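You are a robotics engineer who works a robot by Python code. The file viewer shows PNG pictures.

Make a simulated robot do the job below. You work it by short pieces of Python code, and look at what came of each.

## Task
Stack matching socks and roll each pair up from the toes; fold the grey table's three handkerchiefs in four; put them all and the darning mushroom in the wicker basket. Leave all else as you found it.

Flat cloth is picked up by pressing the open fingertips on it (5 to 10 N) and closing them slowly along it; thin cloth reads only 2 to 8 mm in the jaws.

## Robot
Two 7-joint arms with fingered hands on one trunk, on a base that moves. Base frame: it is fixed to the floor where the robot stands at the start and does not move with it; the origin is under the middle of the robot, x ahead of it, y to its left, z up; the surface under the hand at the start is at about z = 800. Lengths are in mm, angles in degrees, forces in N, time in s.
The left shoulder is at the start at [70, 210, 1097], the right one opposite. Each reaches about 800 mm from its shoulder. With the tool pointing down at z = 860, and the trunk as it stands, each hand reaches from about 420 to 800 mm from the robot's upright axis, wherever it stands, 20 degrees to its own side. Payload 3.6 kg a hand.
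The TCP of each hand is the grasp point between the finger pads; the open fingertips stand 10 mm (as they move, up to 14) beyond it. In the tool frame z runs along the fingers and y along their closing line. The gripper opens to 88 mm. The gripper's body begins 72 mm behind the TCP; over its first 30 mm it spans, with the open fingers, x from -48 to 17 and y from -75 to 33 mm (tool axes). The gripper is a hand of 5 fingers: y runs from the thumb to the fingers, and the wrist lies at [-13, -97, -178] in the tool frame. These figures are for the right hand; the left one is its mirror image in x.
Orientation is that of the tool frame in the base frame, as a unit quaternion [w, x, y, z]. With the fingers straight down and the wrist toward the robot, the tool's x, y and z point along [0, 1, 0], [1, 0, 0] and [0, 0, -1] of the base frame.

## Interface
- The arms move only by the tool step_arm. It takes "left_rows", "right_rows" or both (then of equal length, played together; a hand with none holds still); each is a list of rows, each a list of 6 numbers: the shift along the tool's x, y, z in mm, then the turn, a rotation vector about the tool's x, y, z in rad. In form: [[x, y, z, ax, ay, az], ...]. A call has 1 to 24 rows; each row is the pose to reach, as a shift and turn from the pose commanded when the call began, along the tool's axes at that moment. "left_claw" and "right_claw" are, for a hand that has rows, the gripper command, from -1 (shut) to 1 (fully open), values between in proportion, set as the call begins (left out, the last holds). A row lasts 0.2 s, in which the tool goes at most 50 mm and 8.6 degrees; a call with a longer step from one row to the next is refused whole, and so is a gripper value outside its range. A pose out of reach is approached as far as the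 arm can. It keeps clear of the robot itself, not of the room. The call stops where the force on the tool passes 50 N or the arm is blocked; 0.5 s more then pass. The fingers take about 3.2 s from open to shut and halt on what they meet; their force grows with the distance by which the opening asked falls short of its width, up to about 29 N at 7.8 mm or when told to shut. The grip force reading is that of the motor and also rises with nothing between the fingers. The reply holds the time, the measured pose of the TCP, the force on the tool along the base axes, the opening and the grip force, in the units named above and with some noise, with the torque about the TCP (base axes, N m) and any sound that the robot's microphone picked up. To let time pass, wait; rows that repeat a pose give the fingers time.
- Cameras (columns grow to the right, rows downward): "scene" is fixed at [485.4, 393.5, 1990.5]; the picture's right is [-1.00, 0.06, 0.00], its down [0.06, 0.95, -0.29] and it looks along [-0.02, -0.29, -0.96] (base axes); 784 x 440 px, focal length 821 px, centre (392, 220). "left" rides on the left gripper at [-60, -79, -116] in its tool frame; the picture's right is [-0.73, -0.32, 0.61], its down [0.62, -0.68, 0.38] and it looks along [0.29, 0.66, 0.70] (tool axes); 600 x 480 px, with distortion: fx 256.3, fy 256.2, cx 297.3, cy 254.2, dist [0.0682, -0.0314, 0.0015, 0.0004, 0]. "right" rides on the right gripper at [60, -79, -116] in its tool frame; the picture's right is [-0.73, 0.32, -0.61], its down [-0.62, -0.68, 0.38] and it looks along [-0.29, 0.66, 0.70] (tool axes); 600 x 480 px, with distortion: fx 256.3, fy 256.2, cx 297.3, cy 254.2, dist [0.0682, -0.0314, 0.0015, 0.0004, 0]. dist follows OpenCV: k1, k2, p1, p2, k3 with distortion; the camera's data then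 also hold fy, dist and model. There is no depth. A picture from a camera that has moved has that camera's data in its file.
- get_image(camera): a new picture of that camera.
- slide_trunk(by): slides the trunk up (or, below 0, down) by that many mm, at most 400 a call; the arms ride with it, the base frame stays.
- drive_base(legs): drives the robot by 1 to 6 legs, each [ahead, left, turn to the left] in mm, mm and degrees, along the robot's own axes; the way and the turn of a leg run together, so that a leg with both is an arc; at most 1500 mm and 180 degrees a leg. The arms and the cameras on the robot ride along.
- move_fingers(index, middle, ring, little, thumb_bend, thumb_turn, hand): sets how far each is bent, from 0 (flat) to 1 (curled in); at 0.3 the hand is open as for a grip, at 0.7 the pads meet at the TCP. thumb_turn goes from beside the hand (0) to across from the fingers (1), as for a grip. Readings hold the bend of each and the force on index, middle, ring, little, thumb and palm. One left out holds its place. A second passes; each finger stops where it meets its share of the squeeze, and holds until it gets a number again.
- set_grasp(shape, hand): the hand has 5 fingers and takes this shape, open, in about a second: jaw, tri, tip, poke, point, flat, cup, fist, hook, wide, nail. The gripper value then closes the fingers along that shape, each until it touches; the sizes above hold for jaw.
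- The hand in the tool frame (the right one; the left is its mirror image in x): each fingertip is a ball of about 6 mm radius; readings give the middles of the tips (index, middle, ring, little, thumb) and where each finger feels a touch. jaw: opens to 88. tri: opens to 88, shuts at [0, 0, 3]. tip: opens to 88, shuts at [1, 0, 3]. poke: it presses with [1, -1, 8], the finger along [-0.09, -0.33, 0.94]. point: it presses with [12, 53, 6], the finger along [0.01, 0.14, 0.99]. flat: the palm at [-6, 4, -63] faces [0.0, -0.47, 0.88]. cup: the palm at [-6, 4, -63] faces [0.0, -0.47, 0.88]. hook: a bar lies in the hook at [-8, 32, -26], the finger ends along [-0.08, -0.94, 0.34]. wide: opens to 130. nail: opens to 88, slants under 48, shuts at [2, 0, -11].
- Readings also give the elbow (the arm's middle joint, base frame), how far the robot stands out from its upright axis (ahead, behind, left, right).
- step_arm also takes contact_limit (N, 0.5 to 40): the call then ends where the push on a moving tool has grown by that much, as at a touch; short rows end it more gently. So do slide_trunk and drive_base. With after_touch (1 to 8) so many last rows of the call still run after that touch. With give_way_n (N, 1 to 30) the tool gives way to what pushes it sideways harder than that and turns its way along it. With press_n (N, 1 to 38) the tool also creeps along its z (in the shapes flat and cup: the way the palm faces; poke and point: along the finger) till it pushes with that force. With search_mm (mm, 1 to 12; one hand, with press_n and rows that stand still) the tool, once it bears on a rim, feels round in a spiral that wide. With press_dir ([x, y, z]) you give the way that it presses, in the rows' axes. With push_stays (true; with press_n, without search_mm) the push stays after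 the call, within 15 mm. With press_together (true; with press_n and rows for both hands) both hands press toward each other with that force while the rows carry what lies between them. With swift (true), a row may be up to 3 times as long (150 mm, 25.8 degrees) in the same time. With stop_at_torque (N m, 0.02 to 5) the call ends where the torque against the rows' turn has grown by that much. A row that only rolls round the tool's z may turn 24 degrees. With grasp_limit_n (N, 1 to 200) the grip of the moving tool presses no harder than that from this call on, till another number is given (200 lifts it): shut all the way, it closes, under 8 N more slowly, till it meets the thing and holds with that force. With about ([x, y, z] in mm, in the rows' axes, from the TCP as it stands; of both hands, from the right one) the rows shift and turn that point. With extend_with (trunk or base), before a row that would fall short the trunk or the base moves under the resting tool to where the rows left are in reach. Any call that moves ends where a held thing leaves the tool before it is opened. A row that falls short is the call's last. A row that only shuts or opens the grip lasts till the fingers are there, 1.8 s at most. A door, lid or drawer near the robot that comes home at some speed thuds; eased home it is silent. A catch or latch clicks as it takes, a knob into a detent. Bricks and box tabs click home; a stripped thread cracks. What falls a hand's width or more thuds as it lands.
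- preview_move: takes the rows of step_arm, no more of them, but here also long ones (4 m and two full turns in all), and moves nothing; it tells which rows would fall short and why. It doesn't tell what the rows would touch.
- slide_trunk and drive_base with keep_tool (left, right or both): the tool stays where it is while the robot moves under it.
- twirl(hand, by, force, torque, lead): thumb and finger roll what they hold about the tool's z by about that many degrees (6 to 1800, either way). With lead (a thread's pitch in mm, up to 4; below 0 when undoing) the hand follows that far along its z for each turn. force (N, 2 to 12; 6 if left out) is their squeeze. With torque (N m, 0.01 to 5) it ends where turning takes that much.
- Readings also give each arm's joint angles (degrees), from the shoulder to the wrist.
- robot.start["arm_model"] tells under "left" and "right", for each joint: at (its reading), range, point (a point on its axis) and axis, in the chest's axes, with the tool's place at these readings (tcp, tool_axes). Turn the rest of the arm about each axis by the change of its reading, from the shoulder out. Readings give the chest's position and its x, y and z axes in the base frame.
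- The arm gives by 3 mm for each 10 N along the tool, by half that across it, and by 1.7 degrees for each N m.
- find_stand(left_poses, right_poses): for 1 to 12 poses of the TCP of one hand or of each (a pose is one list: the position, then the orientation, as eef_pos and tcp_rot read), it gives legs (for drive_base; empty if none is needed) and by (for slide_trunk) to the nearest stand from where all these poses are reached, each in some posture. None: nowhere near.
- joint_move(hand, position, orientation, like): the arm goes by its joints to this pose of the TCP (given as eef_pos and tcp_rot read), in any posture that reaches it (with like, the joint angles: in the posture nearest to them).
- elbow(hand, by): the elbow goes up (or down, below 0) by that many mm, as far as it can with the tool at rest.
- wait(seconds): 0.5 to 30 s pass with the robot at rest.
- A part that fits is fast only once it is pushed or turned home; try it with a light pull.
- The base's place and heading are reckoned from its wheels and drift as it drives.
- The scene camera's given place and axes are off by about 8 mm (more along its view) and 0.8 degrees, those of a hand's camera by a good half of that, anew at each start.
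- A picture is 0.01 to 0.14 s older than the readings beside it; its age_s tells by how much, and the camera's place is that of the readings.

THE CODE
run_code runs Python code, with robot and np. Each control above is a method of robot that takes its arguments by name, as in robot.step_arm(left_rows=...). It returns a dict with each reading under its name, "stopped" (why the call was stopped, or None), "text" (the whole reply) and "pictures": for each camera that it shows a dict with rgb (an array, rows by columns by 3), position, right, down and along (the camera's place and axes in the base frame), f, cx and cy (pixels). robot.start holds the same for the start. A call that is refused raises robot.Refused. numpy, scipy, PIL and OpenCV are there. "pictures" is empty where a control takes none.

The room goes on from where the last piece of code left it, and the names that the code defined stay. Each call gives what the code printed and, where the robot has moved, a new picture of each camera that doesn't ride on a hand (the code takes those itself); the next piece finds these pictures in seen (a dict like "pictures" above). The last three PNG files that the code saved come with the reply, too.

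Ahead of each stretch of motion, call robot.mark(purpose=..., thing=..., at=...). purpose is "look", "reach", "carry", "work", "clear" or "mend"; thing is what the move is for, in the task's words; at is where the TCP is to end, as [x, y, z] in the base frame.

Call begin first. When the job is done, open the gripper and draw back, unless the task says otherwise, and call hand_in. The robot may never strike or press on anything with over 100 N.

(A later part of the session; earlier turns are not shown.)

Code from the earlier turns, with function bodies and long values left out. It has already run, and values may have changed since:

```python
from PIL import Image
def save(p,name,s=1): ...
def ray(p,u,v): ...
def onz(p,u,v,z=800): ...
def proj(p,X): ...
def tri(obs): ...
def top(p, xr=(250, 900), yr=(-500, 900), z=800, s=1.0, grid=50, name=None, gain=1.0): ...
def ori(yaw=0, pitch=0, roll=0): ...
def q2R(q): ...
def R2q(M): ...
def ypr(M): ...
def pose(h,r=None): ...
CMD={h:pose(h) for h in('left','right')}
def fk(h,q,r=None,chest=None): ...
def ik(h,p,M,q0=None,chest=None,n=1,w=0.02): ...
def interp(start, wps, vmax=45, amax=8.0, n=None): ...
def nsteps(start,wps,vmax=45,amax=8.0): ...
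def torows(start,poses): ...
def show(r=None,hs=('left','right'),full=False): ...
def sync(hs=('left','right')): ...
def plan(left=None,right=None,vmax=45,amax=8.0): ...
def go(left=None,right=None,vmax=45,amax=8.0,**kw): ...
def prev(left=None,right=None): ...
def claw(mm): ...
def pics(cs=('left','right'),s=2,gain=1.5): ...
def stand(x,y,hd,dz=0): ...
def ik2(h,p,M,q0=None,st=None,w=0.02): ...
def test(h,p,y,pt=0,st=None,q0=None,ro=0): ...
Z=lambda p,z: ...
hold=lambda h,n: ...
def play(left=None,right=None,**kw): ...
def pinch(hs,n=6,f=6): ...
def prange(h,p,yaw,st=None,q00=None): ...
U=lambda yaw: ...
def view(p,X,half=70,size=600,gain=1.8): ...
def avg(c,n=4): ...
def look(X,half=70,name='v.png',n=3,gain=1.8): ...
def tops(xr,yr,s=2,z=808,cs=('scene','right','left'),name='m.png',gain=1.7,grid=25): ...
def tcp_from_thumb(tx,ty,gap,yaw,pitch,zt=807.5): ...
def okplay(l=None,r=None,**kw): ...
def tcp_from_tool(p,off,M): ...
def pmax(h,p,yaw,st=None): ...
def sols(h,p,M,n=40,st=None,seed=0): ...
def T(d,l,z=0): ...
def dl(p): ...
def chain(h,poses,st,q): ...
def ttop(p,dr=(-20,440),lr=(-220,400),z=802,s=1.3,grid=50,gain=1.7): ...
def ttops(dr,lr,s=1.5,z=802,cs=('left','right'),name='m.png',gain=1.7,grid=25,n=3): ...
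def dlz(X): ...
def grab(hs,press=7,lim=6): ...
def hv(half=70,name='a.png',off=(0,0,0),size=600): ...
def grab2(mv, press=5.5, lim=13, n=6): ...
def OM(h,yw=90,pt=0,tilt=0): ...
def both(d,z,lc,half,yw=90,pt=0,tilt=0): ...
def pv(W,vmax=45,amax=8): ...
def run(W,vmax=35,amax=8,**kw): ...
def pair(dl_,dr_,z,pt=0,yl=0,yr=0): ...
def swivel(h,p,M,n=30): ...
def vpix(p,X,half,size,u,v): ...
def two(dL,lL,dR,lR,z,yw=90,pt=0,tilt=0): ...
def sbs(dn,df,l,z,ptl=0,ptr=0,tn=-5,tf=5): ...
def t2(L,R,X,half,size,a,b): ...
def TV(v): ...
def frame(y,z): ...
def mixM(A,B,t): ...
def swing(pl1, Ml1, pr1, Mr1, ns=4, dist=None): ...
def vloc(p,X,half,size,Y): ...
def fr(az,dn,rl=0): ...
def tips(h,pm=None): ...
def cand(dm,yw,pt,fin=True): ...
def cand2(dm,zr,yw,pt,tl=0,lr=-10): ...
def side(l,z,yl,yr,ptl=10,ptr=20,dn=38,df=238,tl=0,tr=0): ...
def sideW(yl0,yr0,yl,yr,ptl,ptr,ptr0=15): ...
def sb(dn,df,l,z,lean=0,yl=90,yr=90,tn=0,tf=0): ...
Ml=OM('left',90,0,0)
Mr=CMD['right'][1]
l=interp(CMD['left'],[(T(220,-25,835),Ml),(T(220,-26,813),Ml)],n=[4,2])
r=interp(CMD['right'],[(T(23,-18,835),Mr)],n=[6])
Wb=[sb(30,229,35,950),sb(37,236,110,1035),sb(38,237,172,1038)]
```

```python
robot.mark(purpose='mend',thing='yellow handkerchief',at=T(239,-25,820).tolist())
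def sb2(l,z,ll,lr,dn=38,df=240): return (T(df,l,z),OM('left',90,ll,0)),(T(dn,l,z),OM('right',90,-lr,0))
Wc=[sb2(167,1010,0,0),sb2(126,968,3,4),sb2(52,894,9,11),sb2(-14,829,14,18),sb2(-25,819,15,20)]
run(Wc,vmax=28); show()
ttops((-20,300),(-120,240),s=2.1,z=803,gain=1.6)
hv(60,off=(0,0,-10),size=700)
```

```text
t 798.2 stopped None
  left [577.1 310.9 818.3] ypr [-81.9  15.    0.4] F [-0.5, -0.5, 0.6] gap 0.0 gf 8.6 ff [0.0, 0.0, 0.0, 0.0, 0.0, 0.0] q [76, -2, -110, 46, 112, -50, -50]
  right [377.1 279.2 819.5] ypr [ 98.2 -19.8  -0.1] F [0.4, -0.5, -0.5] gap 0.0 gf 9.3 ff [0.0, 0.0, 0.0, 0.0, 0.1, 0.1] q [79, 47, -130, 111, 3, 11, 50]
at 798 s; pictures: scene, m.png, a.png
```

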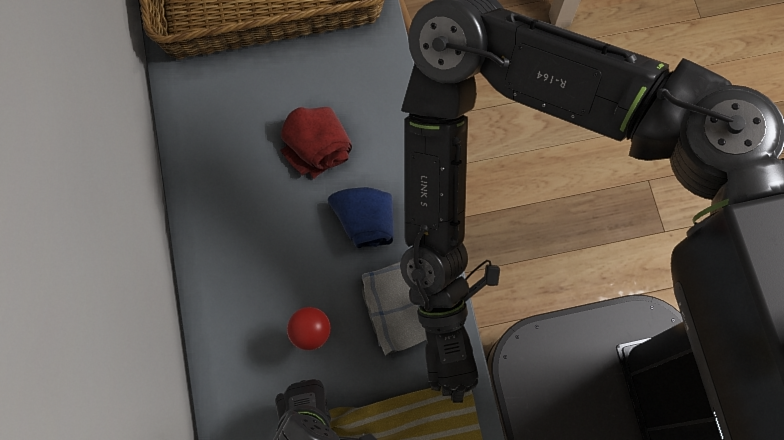

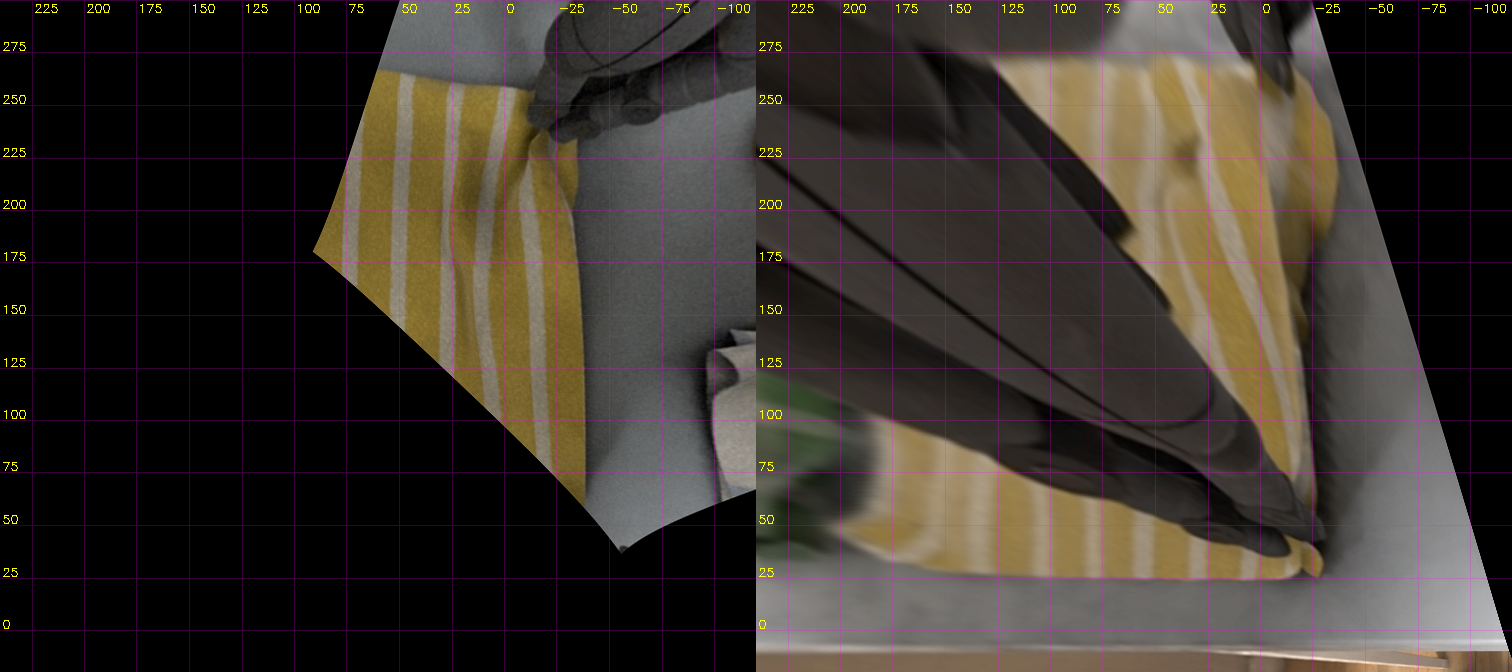

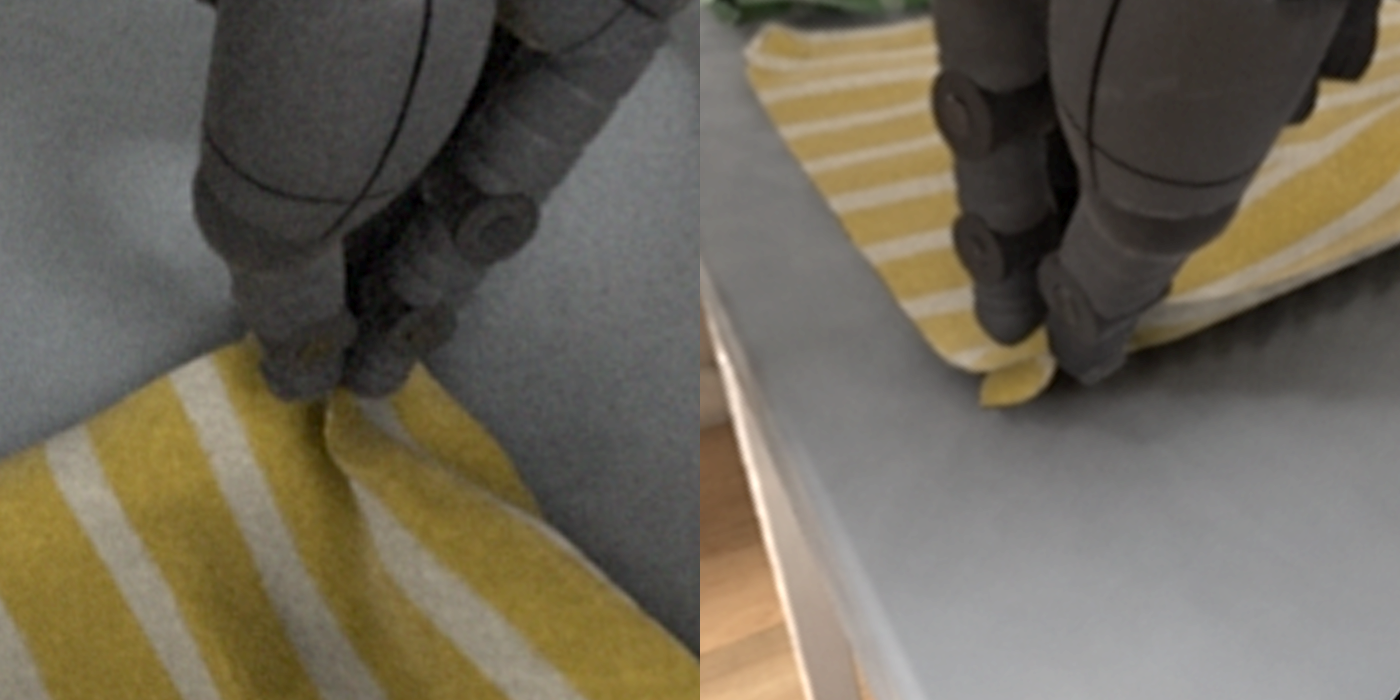

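```python
robot.mark(purpose='clear',thing='yellow handkerchief',at=T(240,-25,865).tolist())
Ml=CMD['left'][1]; 
l=[(T(240,-25,819),Ml)]*2+[(T(240,-25,819),OM('left',90,10,0))]
r=[(T(38,-20,820),OM('right',90,-13,0)),(T(38,-15,820),OM('right',90,-6,0)),(T(38,-10,819),OM('right',90,0,0))]
okplay(l,r)
Ml=OM('left',90,10,0); Mr=OM('right',90,0,0)
l=[(T(240,-25,819),Ml),(T(240,-27,819),Ml),(T(240,-30,821),Ml),(T(240,-32,827),Ml),(T(240,-32,842),Ml),(T(238,-28,865),Ml)]
r=[(T(38,-10,819),Mr),(T(38,-13,819),Mr),(T(38,-17,821),Mr),(T(38,-20,827),Mr),(T(38,-20,842),Mr),(T(40,-20,865),Mr)]
okplay(l,r,lc=claw(26),rc=claw(26)); show()
hv(80,off=(0,0,-40),size=700)
```

```text
t 801.2 stopped None
  left [574.6 307.  864.8] ypr [-81.7   9.9   0.3] F [-0.2, -0.5, -0.2] gap 27.0 gf 0.0 ff [0.1, 0.0, 0.1, 0.0, 0.1, 0.1] q [80, 5, -105, 58, 109, -50, -46]
  right [377.6 286.  864.6] ypr [98.4 -0.1 -0.1] F [0.2, 0.5, -0.4] gap 24.3 gf 0.1 ff [0.0, 0.1, 0.1, 0.0, 0.1, 0.1] q [106, 29, -146, 122, 46, -6, 30]
at 801 s; pictures: scene, a.png
```

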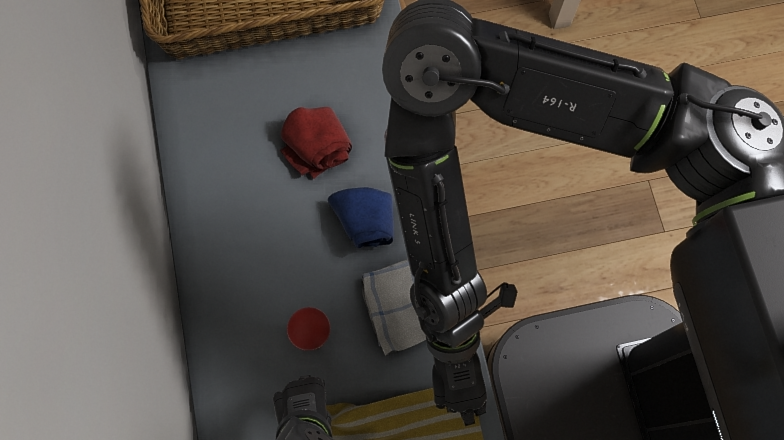

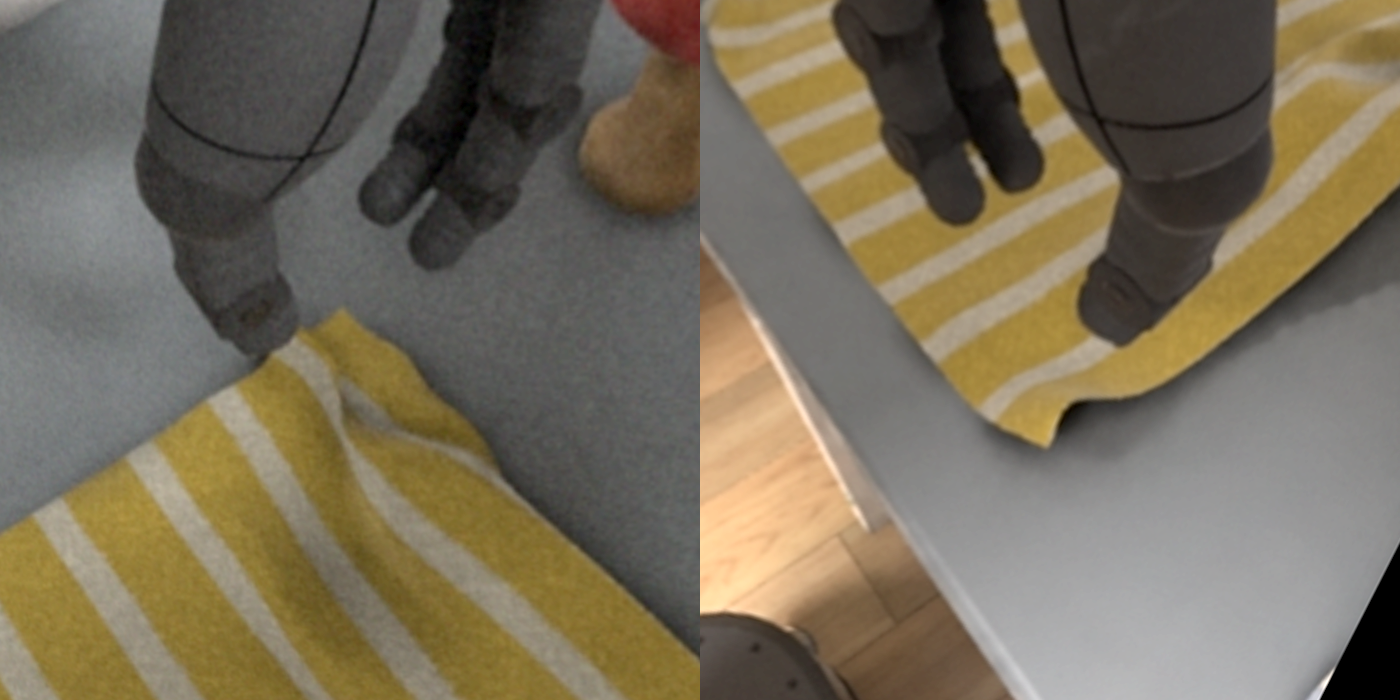

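```python
W=[((T(200,80,895),OM('left',45,0)),(T(85,-25,893),OM('right',45,0))),pair((143,165),(140,-18),885)]
robot.mark(purpose='reach',thing='yellow handkerchief',at=T(143,165,812).tolist())
run(W,vmax=42); show()
ttops((-20,300),(-120,240),s=2.1,z=803,gain=1.6)
```

```text
t 804.8 stopped None
  left [452.  484.7 884.7] ypr [ 8.4  0.2 -0.1] F [-0.3, -0.4, 0.1] gap 27.0 gf 0.2 ff [0.0, 0.1, 0.0, 0.1, 0.0, 0.0] q [78, 46, -108, 125, 28, -73, 95]
  right [475.9 302.5 884.7] ypr [8.6 0.  0. ] F [0.2, 0.1, 0.3] gap 24.3 gf 0.1 ff [0.0, 0.1, 0.0, 0.0, 0.0, 0.1] q [82, 30, -112, 120, 32, -78, 105]
at 805 s; pictures: scene, m.png
```

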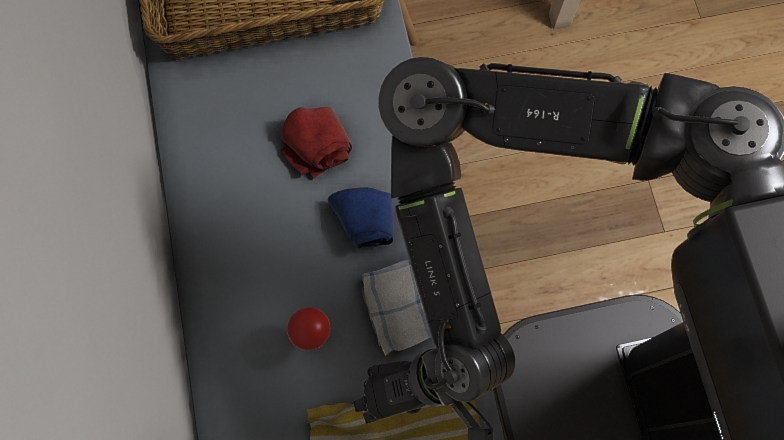

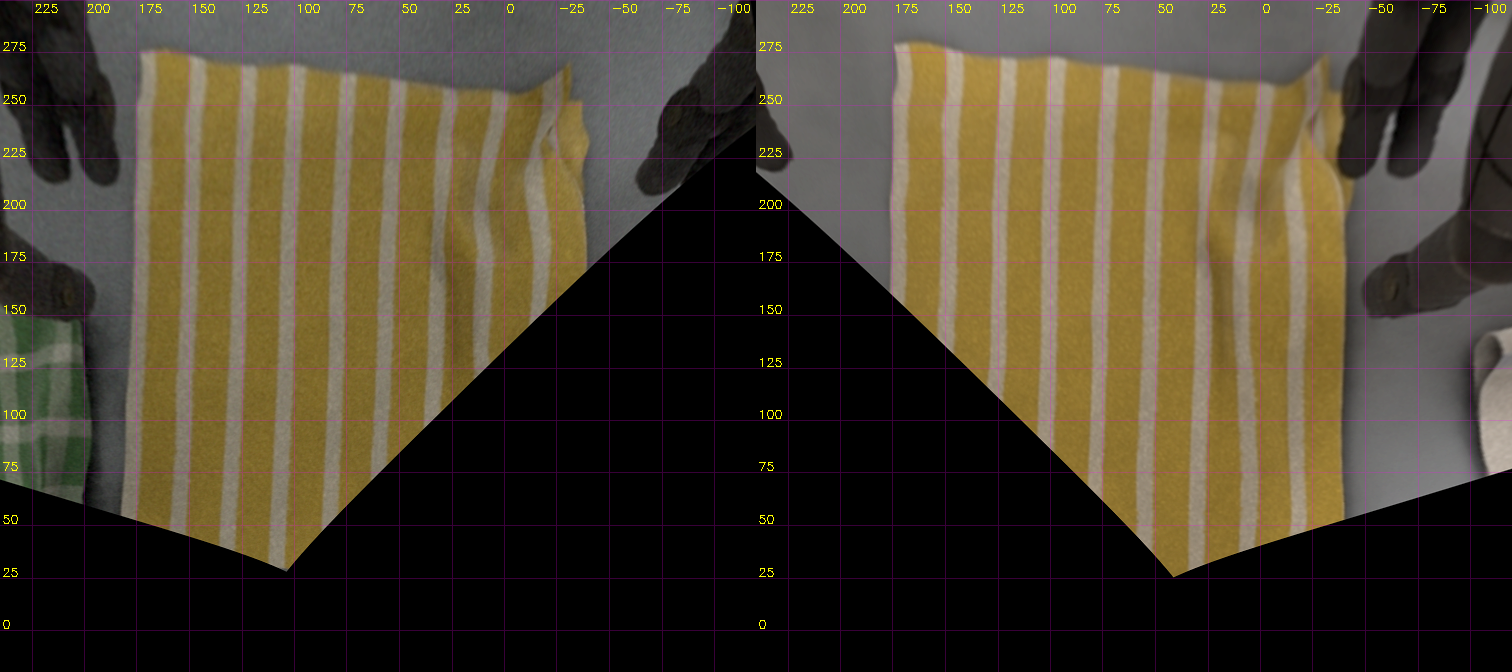

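```python
run([pair((155,163),(141.5,-20),840,0,-3,-3),pair((155,163),(141.5,-20),813,0,-3,-3)],vmax=25,rc=claw(27),lc=claw(27))
robot.mark(purpose='work',thing='yellow handkerchief',at=T(247,163,818).tolist())
grab2({'left':(0,0,0),'right':(0,0,0)},press=6,lim=11.5,n=3)
show()
run([pair((155,163),(141.5,-20),825,0,-3,-3),pair((147,164),(139,-21),855,2,-2,-2)],vmax=20,grasp_limit_n=8.5); show()
hv(70,off=(0,0,-15),size=700)
```

```text
[('left', 809.6, 8.4), ('right', 810.8, 5.9)]
t 811.1 stopped None
  left [465.2 482.9 810.7] ypr [ 5.4 -0.2 -0.3] F [-0.8, 0.4, 7.4] gap 0.0 gf 11.5 ff [0.0, 0.0, 0.1, 0.1, 0.0, 0.0] q [69, 42, -110, 113, 19, -63, 95]
  right [477.3 301.3 811.7] ypr [ 5.2  0.1 -0.1] F [-0.1, 0.3, 6.1] gap 0.0 gf 11.6 ff [0.1, 0.1, 0.0, 0.1, 0.0, 0.0] q [76, 26, -118, 110, 25, -74, 112]
t 812.6 stopped None
  left [456.4 484.3 855.7] ypr [6.  2.3 0.3] F [-0.2, -0.7, -0.6] gap 0.0 gf 8.4 ff [0.1, 0.0, 0.0, 0.0, 0.0, 0.0] q [74, 45, -108, 120, 28, -68, 91]
  right [475.7 299.2 855.5] ypr [6.4 1.9 0.2] F [0.3, 0.3, 0.2] gap 0.0 gf 9.0 ff [0.1, 0.0, 0.0, 0.0, 0.1, 0.0] q [81, 28, -116, 116, 32, -75, 109]
at 813 s; pictures: scene, a.png
```

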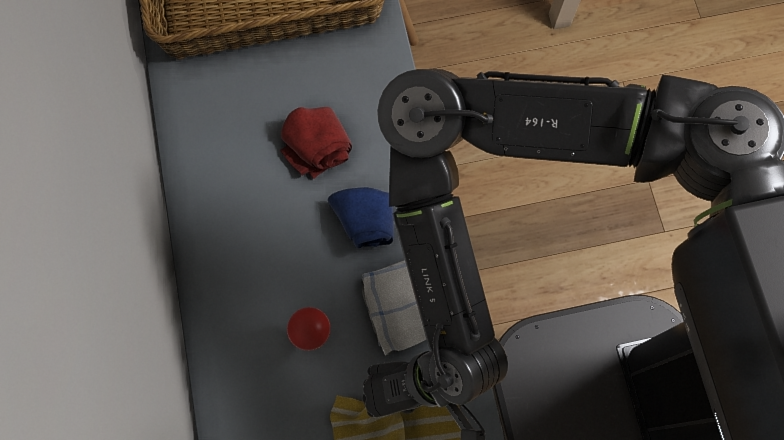

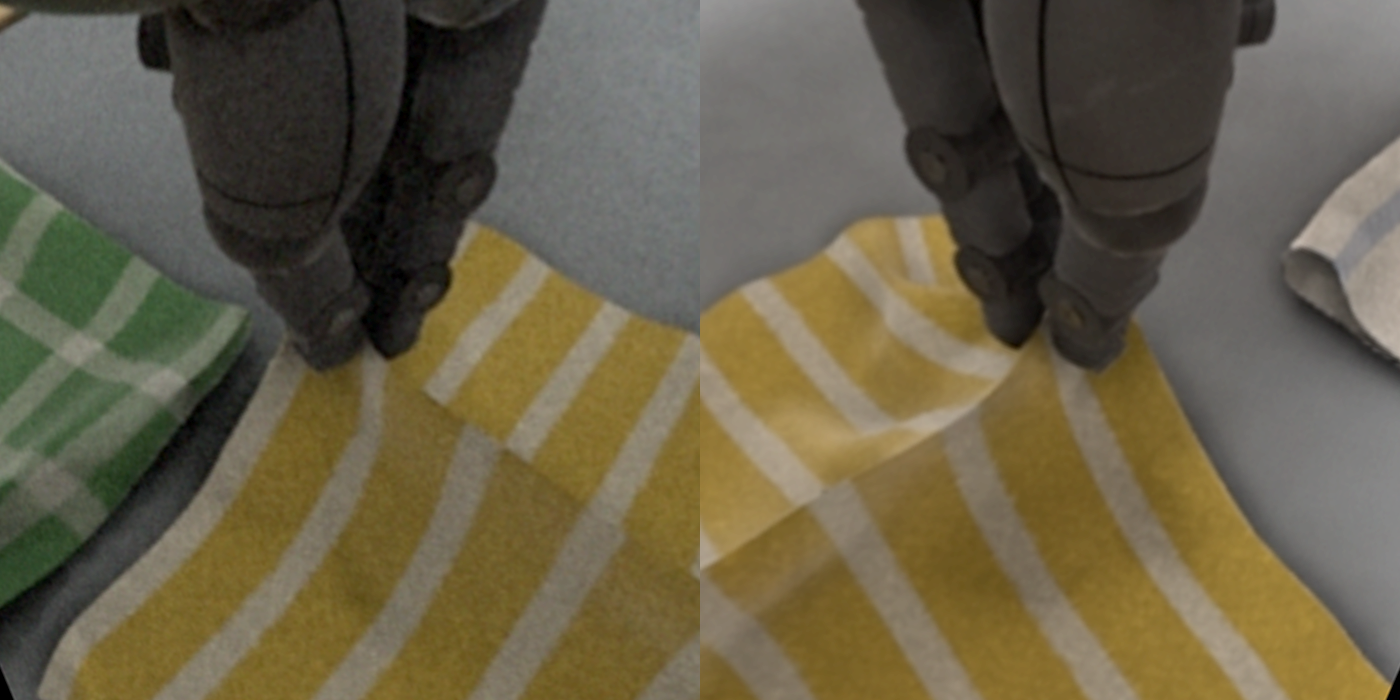

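```python
f1=lambda d,z,pt,h=95: pair((d,70+h),(d,70-h),z,pt,0,0)
run([f1(128,905,5,94),f1(112,955,8,95)],vmax=25); show()
hv(110,off=(0,0,-60),size=700)
```

```text
t 814.5 stopped None
  left [421.2 478.8 954.7] ypr [ 8.7  7.8 -0.1] F [0.0, 0.0, 0.2] gap 0.0 gf 8.2 ff [0.0, 0.1, 0.0, 0.0, 0.0, 0.0] q [99, 46, -115, 133, 51, -73, 96]
  right [450.2 291.7 955.8] ypr [ 8.4  8.1 -0.2] F [0.3, 0.3, -0.5] gap 0.0 gf 8.4 ff [0.0, 0.0, 0.1, 0.1, 0.0, 0.1] q [104, 29, -119, 127, 56, -72, 107]
at 816 s; pictures: scene, a.png
```

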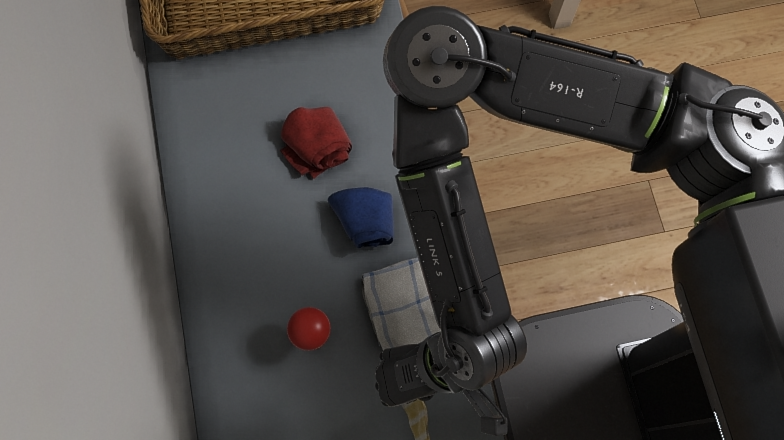

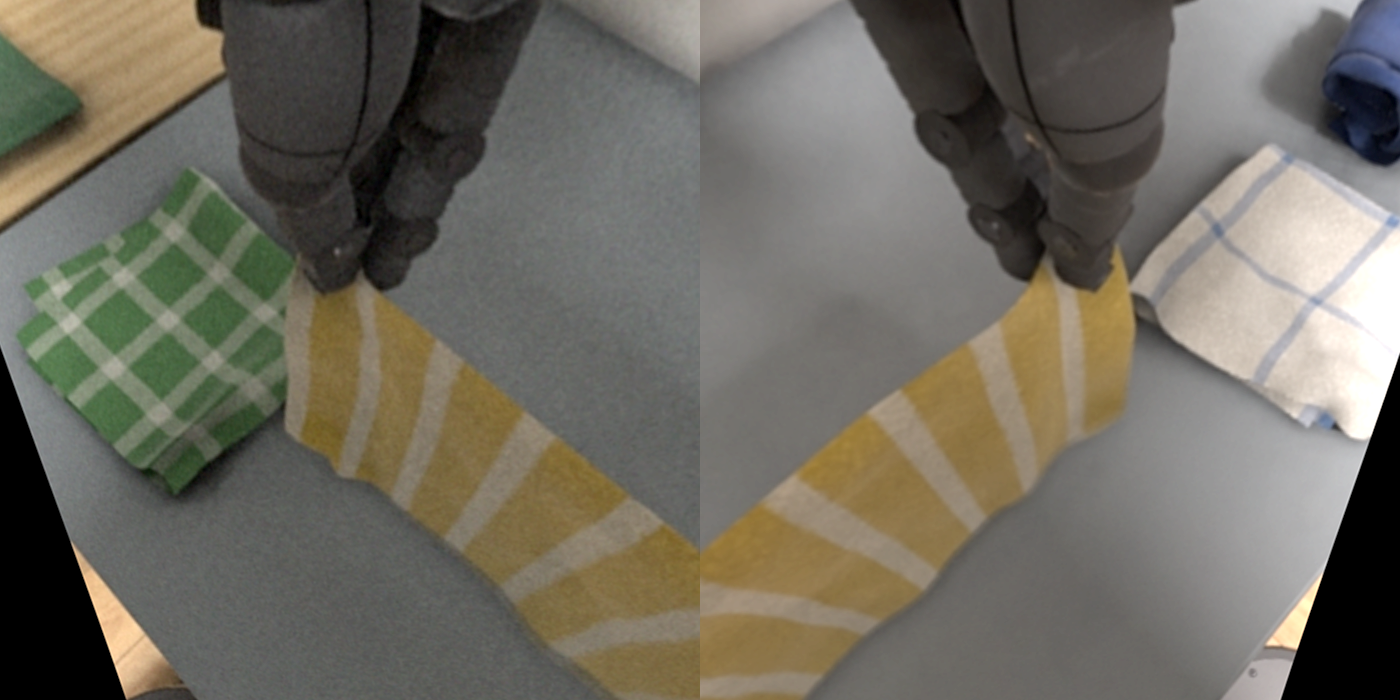

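```python
run([f1(125,928,10,96),f1(160,892,15,96.5),f1(200,855,21,96.5),f1(236,826,25,96.5),f1(247,818,26,96.5)],vmax=25); show()
robot.mark(purpose='clear',thing='yellow handkerchief',at=T(250,166,865).tolist())
rows=[f1(247,818,26,96.5),f1(247,819,26,96.5),f1(248,821,26,96.5),f1(250,828,25,96.5),f1(250,843,22,96.5),f1(245,866,17,96.5)]
okplay([w[0] for w in rows],[w[1] for w in rows],lc=claw(30),rc=claw(30)); show()
ttops((60,320),(-100,230),s=2.3,z=804,gain=1.6)
```

```text
t 818.9 stopped None
  left [555.3 500.6 817.8] ypr [ 8.3 26.2 -0.1] F [0.0, -0.7, 1.6] gap 0.0 gf 9.1 ff [0.1, 0.0, 0.0, 0.0, 0.0, 0.1] q [81, 25, -113, 72, 80, -55, 54]
  right [582.7 310.4 818. ] ypr [ 8.4 25.9  0.3] F [0.1, 1.4, 0.5] gap 0.0 gf 8.8 ff [0.0, 0.0, 0.0, 0.0, 0.1, 0.0] q [82, 15, -117, 68, 83, -54, 60]
t 821.4 stopped None
  left [552.3 500.3 865.7] ypr [ 8.3 16.9 -0.2] F [0.0, 0.2, -0.7] gap 28.1 gf 0.0 ff [0.0, 0.1, 0.1, 0.1, 0.0, 0.0] q [89, 31, -116, 89, 69, -54, 68]
  right [580.8 309.8 865.9] ypr [ 8.5 17.3 -0.2] F [0.3, 0.2, 0.3] gap 31.2 gf 0.1 ff [0.0, 0.0, 0.0, 0.0, 0.1, 0.0] q [92, 19, -120, 84, 73, -53, 75]
at 821 s; pictures: scene, m.png
```

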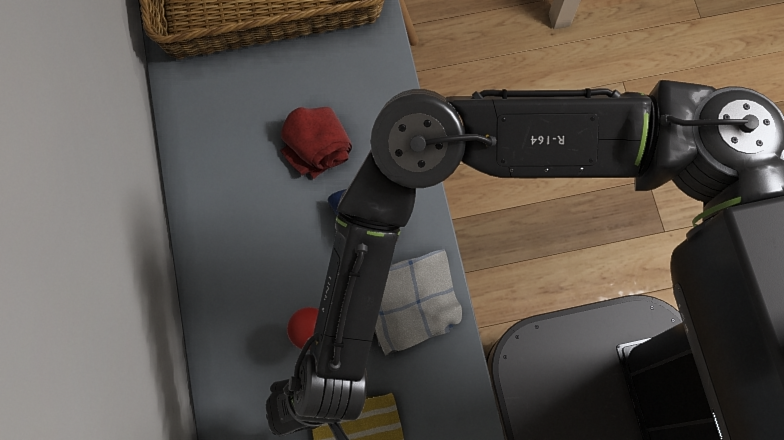

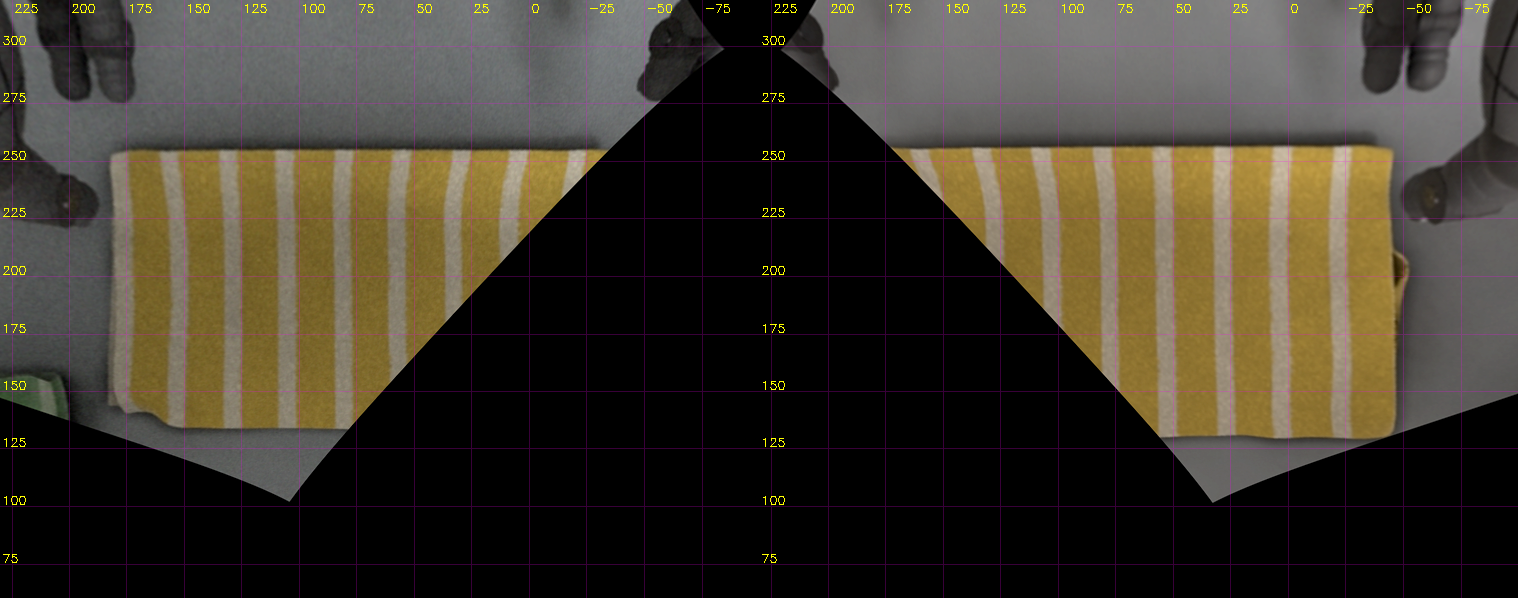

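```python
R=avg('right',6);S=avg('scene',6);L=avg('left',6)
X=T(185,-42,805)
Image.fromarray(np.hstack([view(R,X,70,750,1.5),view(S,X,70,750,1.9)])).save('v.png')
X=T(150,175,805)
Image.fromarray(np.hstack([view(L,X,70,750,1.8)])).save('m.png')
```

```text
at 821 s; pictures: v.png, m.png
```

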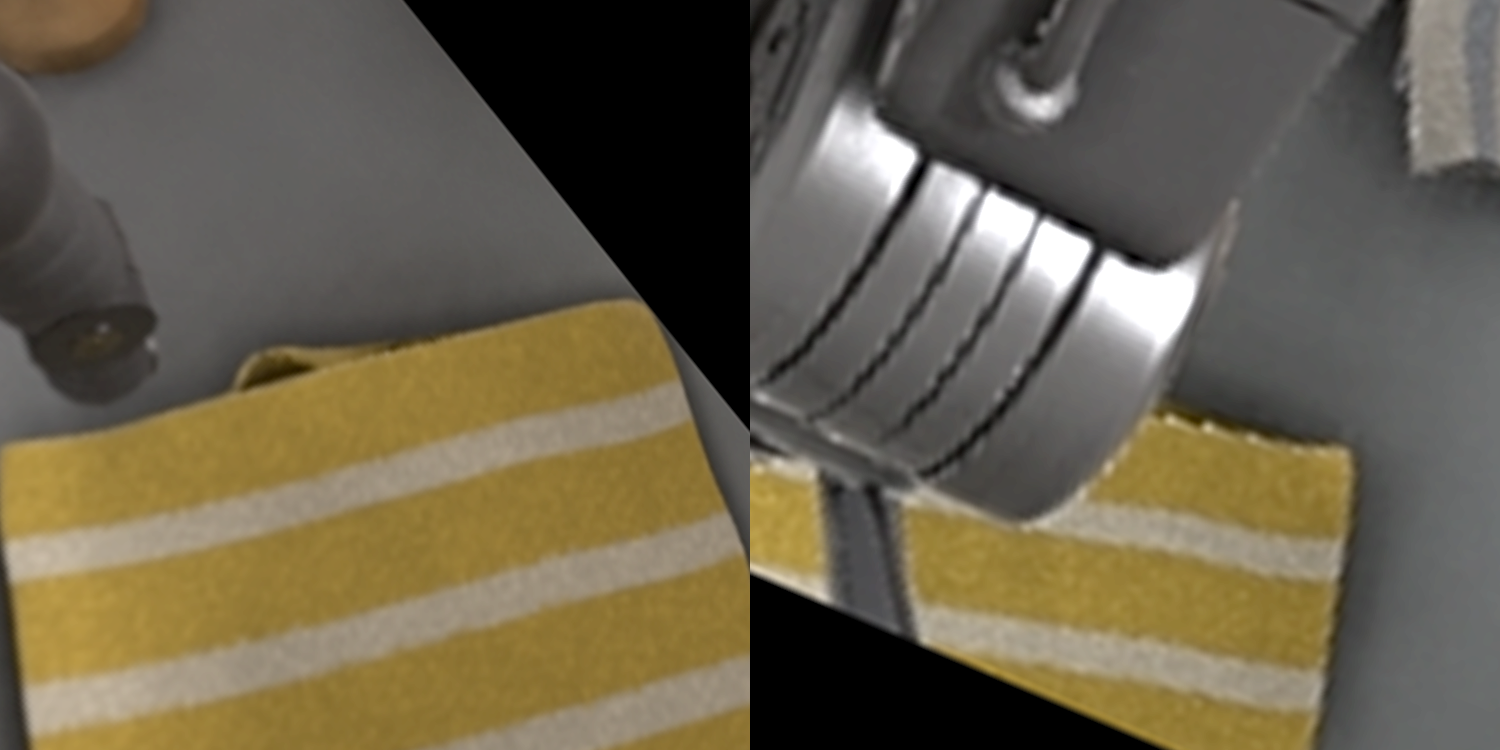

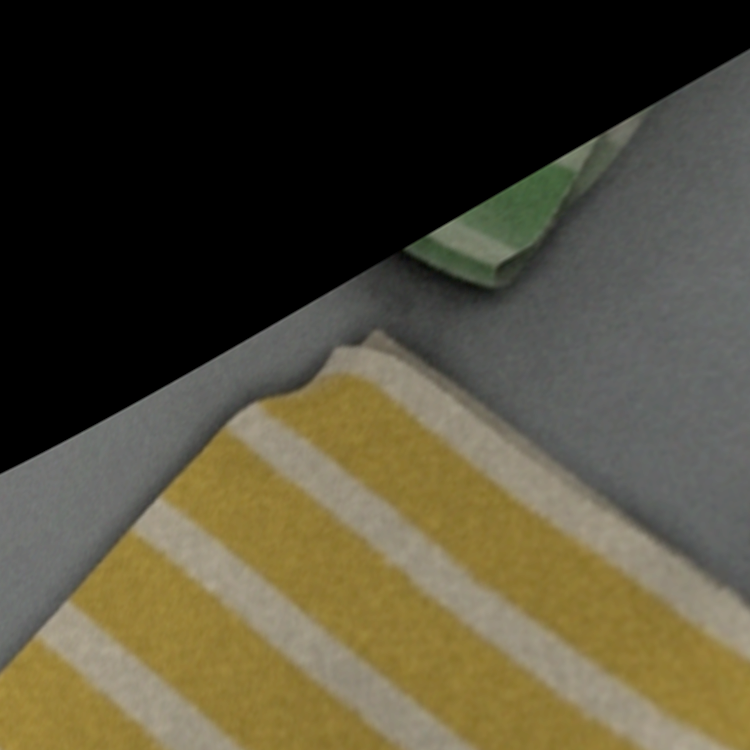

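```python
W=[((T(240,125,880),OM('left',70,3,3)),(T(170,-15,868),OM('right',75,0,-3)))]
W2=[sbs(156,238,68,850,0,0,-4,4)]
print(pv(W+W2))
robot.mark(purpose='reach',thing='yellow handkerchief',at=T(238,68,812).tolist())
run(W,vmax=42,lc=claw(54),rc=claw(54)); show()
R=avg('right',6);S=avg('scene',6);L=avg('left',6)
X=T(175,-35,805)
Image.fromarray(np.hstack([view(R,X,70,750,1.5),view(L,X,90,750,1.9)])).save('v.png')
ttops((60,320),(-100,230),s=2.3,z=804,gain=1.6)
```

```text
['every row is in reach']
t 824.6 stopped None
  left [554.8 458.5 879.6] ypr [-61.6   4.   -2.9] F [-0.3, 0.1, -0.1] gap 57.0 gf 0.1 ff [0.1, 0.0, 0.0, 0.0, 0.0, 0.0] q [81, 34, -103, 81, 106, -42, -33]
  right [505.9 309.7 868.1] ypr [83.5 -0.9 -3.1] F [0.5, 0.7, 0.7] gap 52.8 gf 0.1 ff [0.1, 0.1, 0.0, 0.0, 0.1, 0.1] q [91, 35, -123, 102, 88, -20, -12]
at 825 s; pictures: scene, v.png, m.png
```

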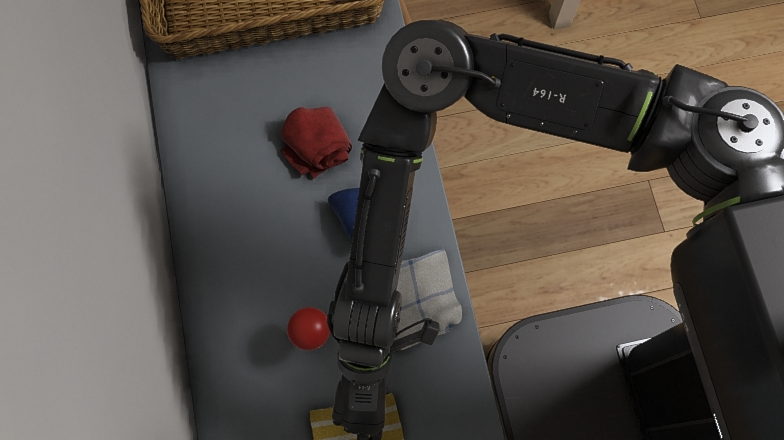

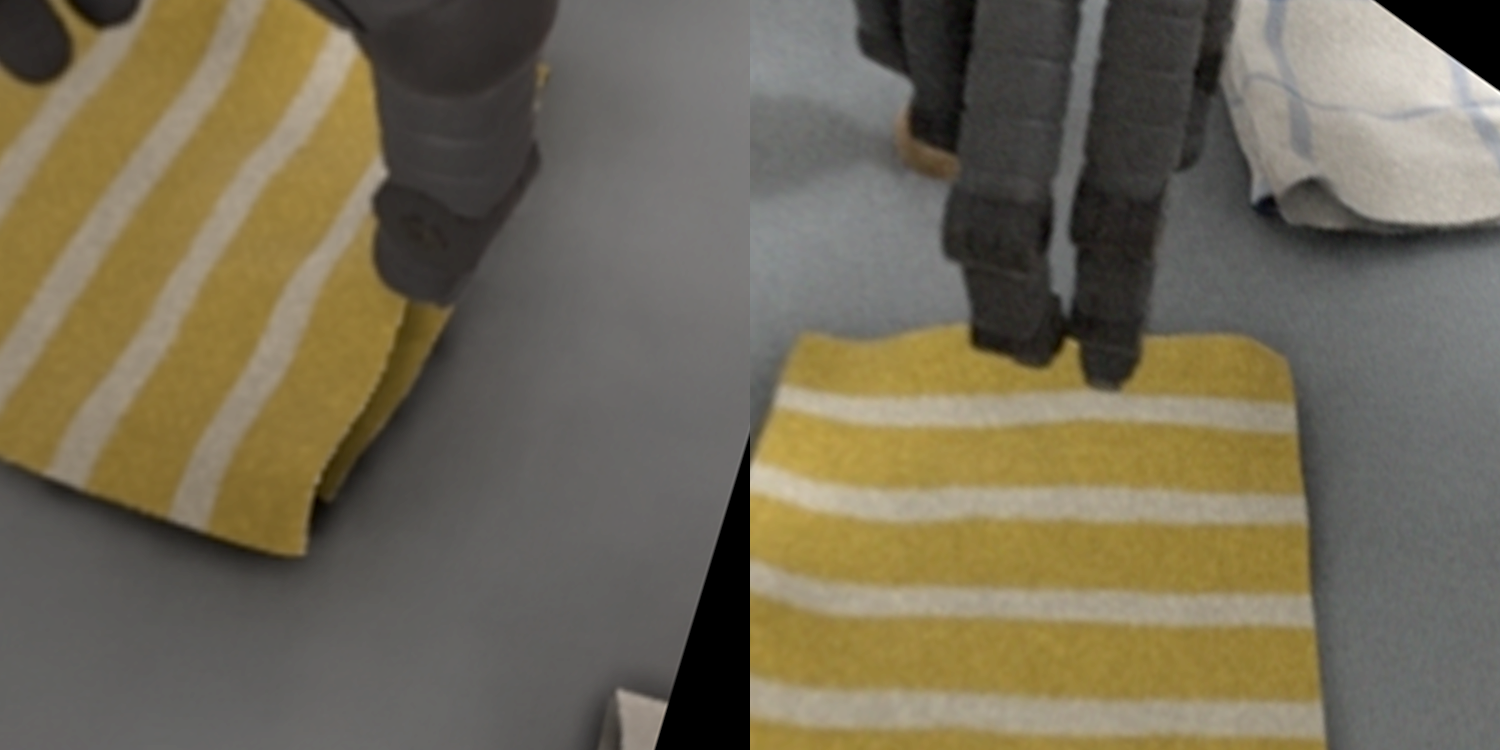

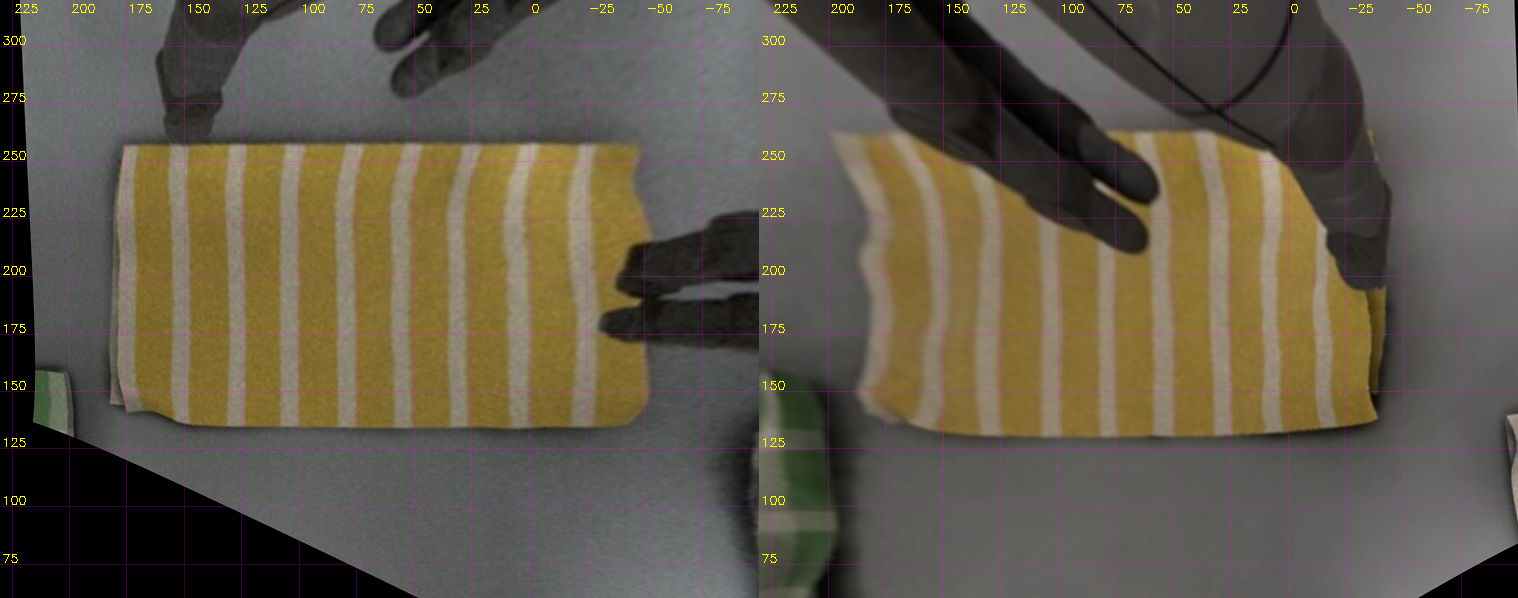

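```python
W=[sbs(164,239,70,845,0,0,-4,4),sbs(164,239,70,814,0,0,-4,4)]
print(pv(W))
run(W,vmax=30)
robot.mark(purpose='work',thing='yellow handkerchief',at=T(239,20,820).tolist())
grab2({'left':(0,0,0),'right':(0,0,0)},press=7,lim=13,n=6)
show()
run([sbs(164,239,70,826,0,0,-4,4),sbs(164,239,72,865,0,0,-4,4)],vmax=20,grasp_limit_n=10); show()
hv(80,off=(0,0,-20),size=700)
```

```text
['every row is in reach']
[('left', 809.7, 9.0), ('right', 810.7, 6.8)]
t 832.5 stopped None
  left [560.4 404.2 809.7] ypr [-81.5   0.1  -4.2] F [-1.2, 0.0, 8.2] gap 6.5 gf 12.7 ff [0.0, 0.0, 0.0, 0.1, 0.0, 0.0] q [67, 19, -93, 55, 116, -53, -68]
  right [487.  392.8 811.4] ypr [98.3  0.2 -4.2] F [0.8, 0.7, 5.4] gap 0.0 gf 12.6 ff [0.1, 0.1, 0.1, 0.1, 0.0, 0.0] q [78, 20, -115, 84, 100, -25, -37]
t 834.0 stopped None
  left [560.7 406.5 865.7] ypr [-81.5   0.1  -3.8] F [-0.3, 0.5, -0.4] gap 4.6 gf 9.5 ff [0.0, 0.0, 0.1, 0.1, 0.0, 0.1] q [72, 24, -92, 66, 113, -55, -60]
  right [487.7 395.  864.9] ypr [98.4  0.  -3.6] F [0.2, 0.4, 0.1] gap 0.0 gf 9.8 ff [0.0, 0.1, 0.1, 0.0, 0.1, 0.0] q [84, 22, -114, 91, 101, -28, -32]
at 834 s; pictures: scene, a.png
```

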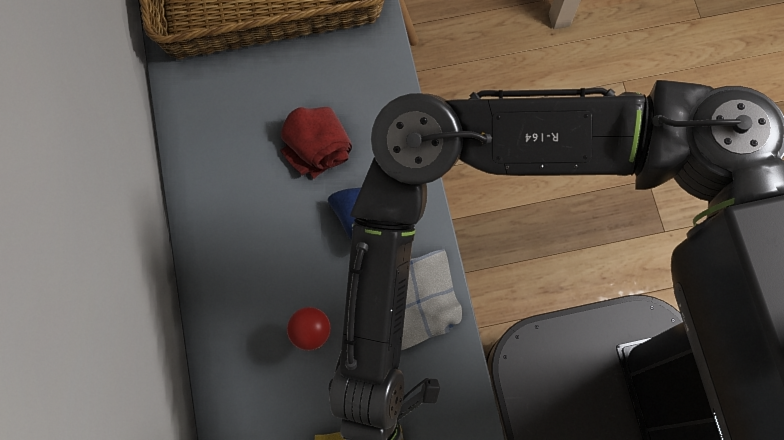

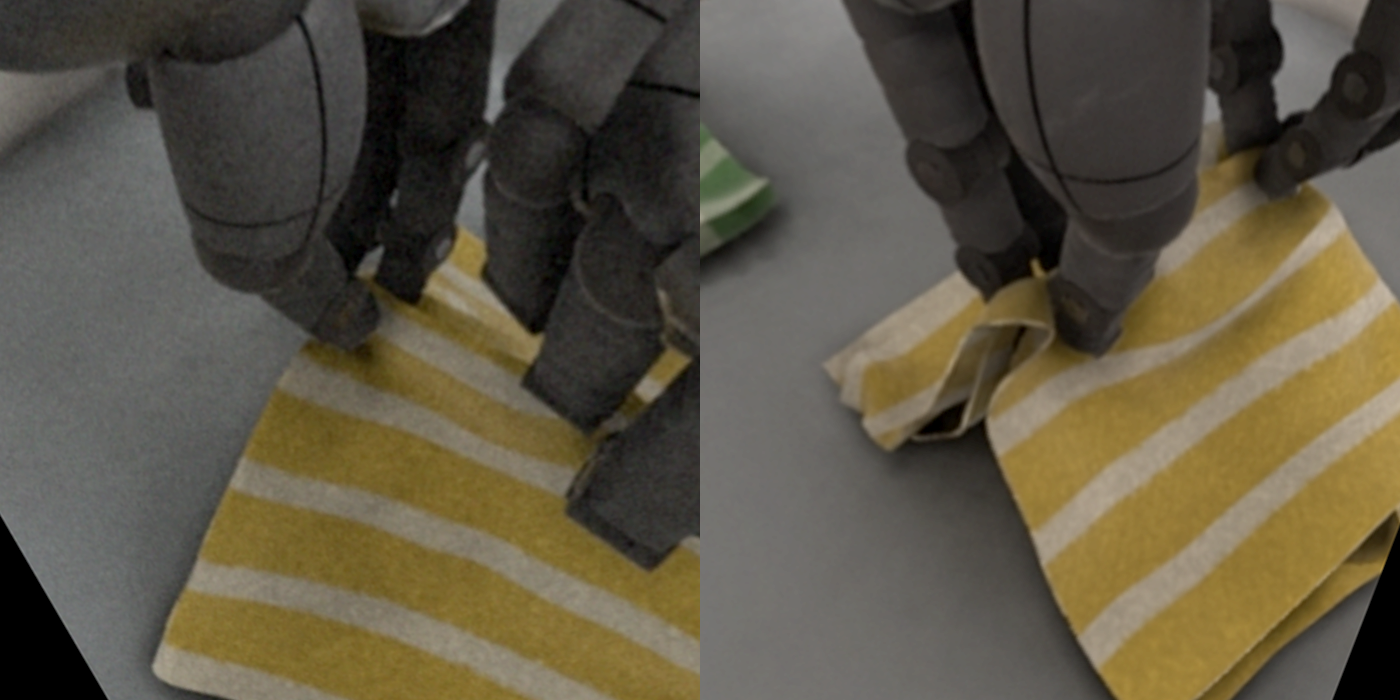

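```python
f2=lambda l,z,ln: sbs(164,239,l,z,-ln,ln,-4,4)
Wl=[f2(50,905,0),f2(12,935,0)]
Ws=[f2(14,918,3),f2(40,888,8),f2(75,853,14),f2(108,827,18),f2(119,820,20)]
print(pv(Wl+Ws))
run(Wl,vmax=22); show()
hv(100,off=(0,0,-55),size=700)
```

```text
['every row is in reach']
t 836.6 stopped None
  left [568.9 346.5 934.8] ypr [-81.9   0.   -3.9] F [-0.3, 0.5, -0.9] gap 4.9 gf 10.4 ff [0.0, 0.0, 0.0, 0.1, 0.0, 0.0] q [80, 18, -93, 68, 114, -57, -50]
  right [495.7 335.6 934.7] ypr [98.4 -0.  -4. ] F [0.2, 0.6, 0.0] gap 0.0 gf 10.2 ff [0.1, 0.1, 0.0, 0.0, 0.0, 0.0] q [92, 35, -111, 102, 105, -35, -35]
at 837 s; pictures: scene, a.png
```

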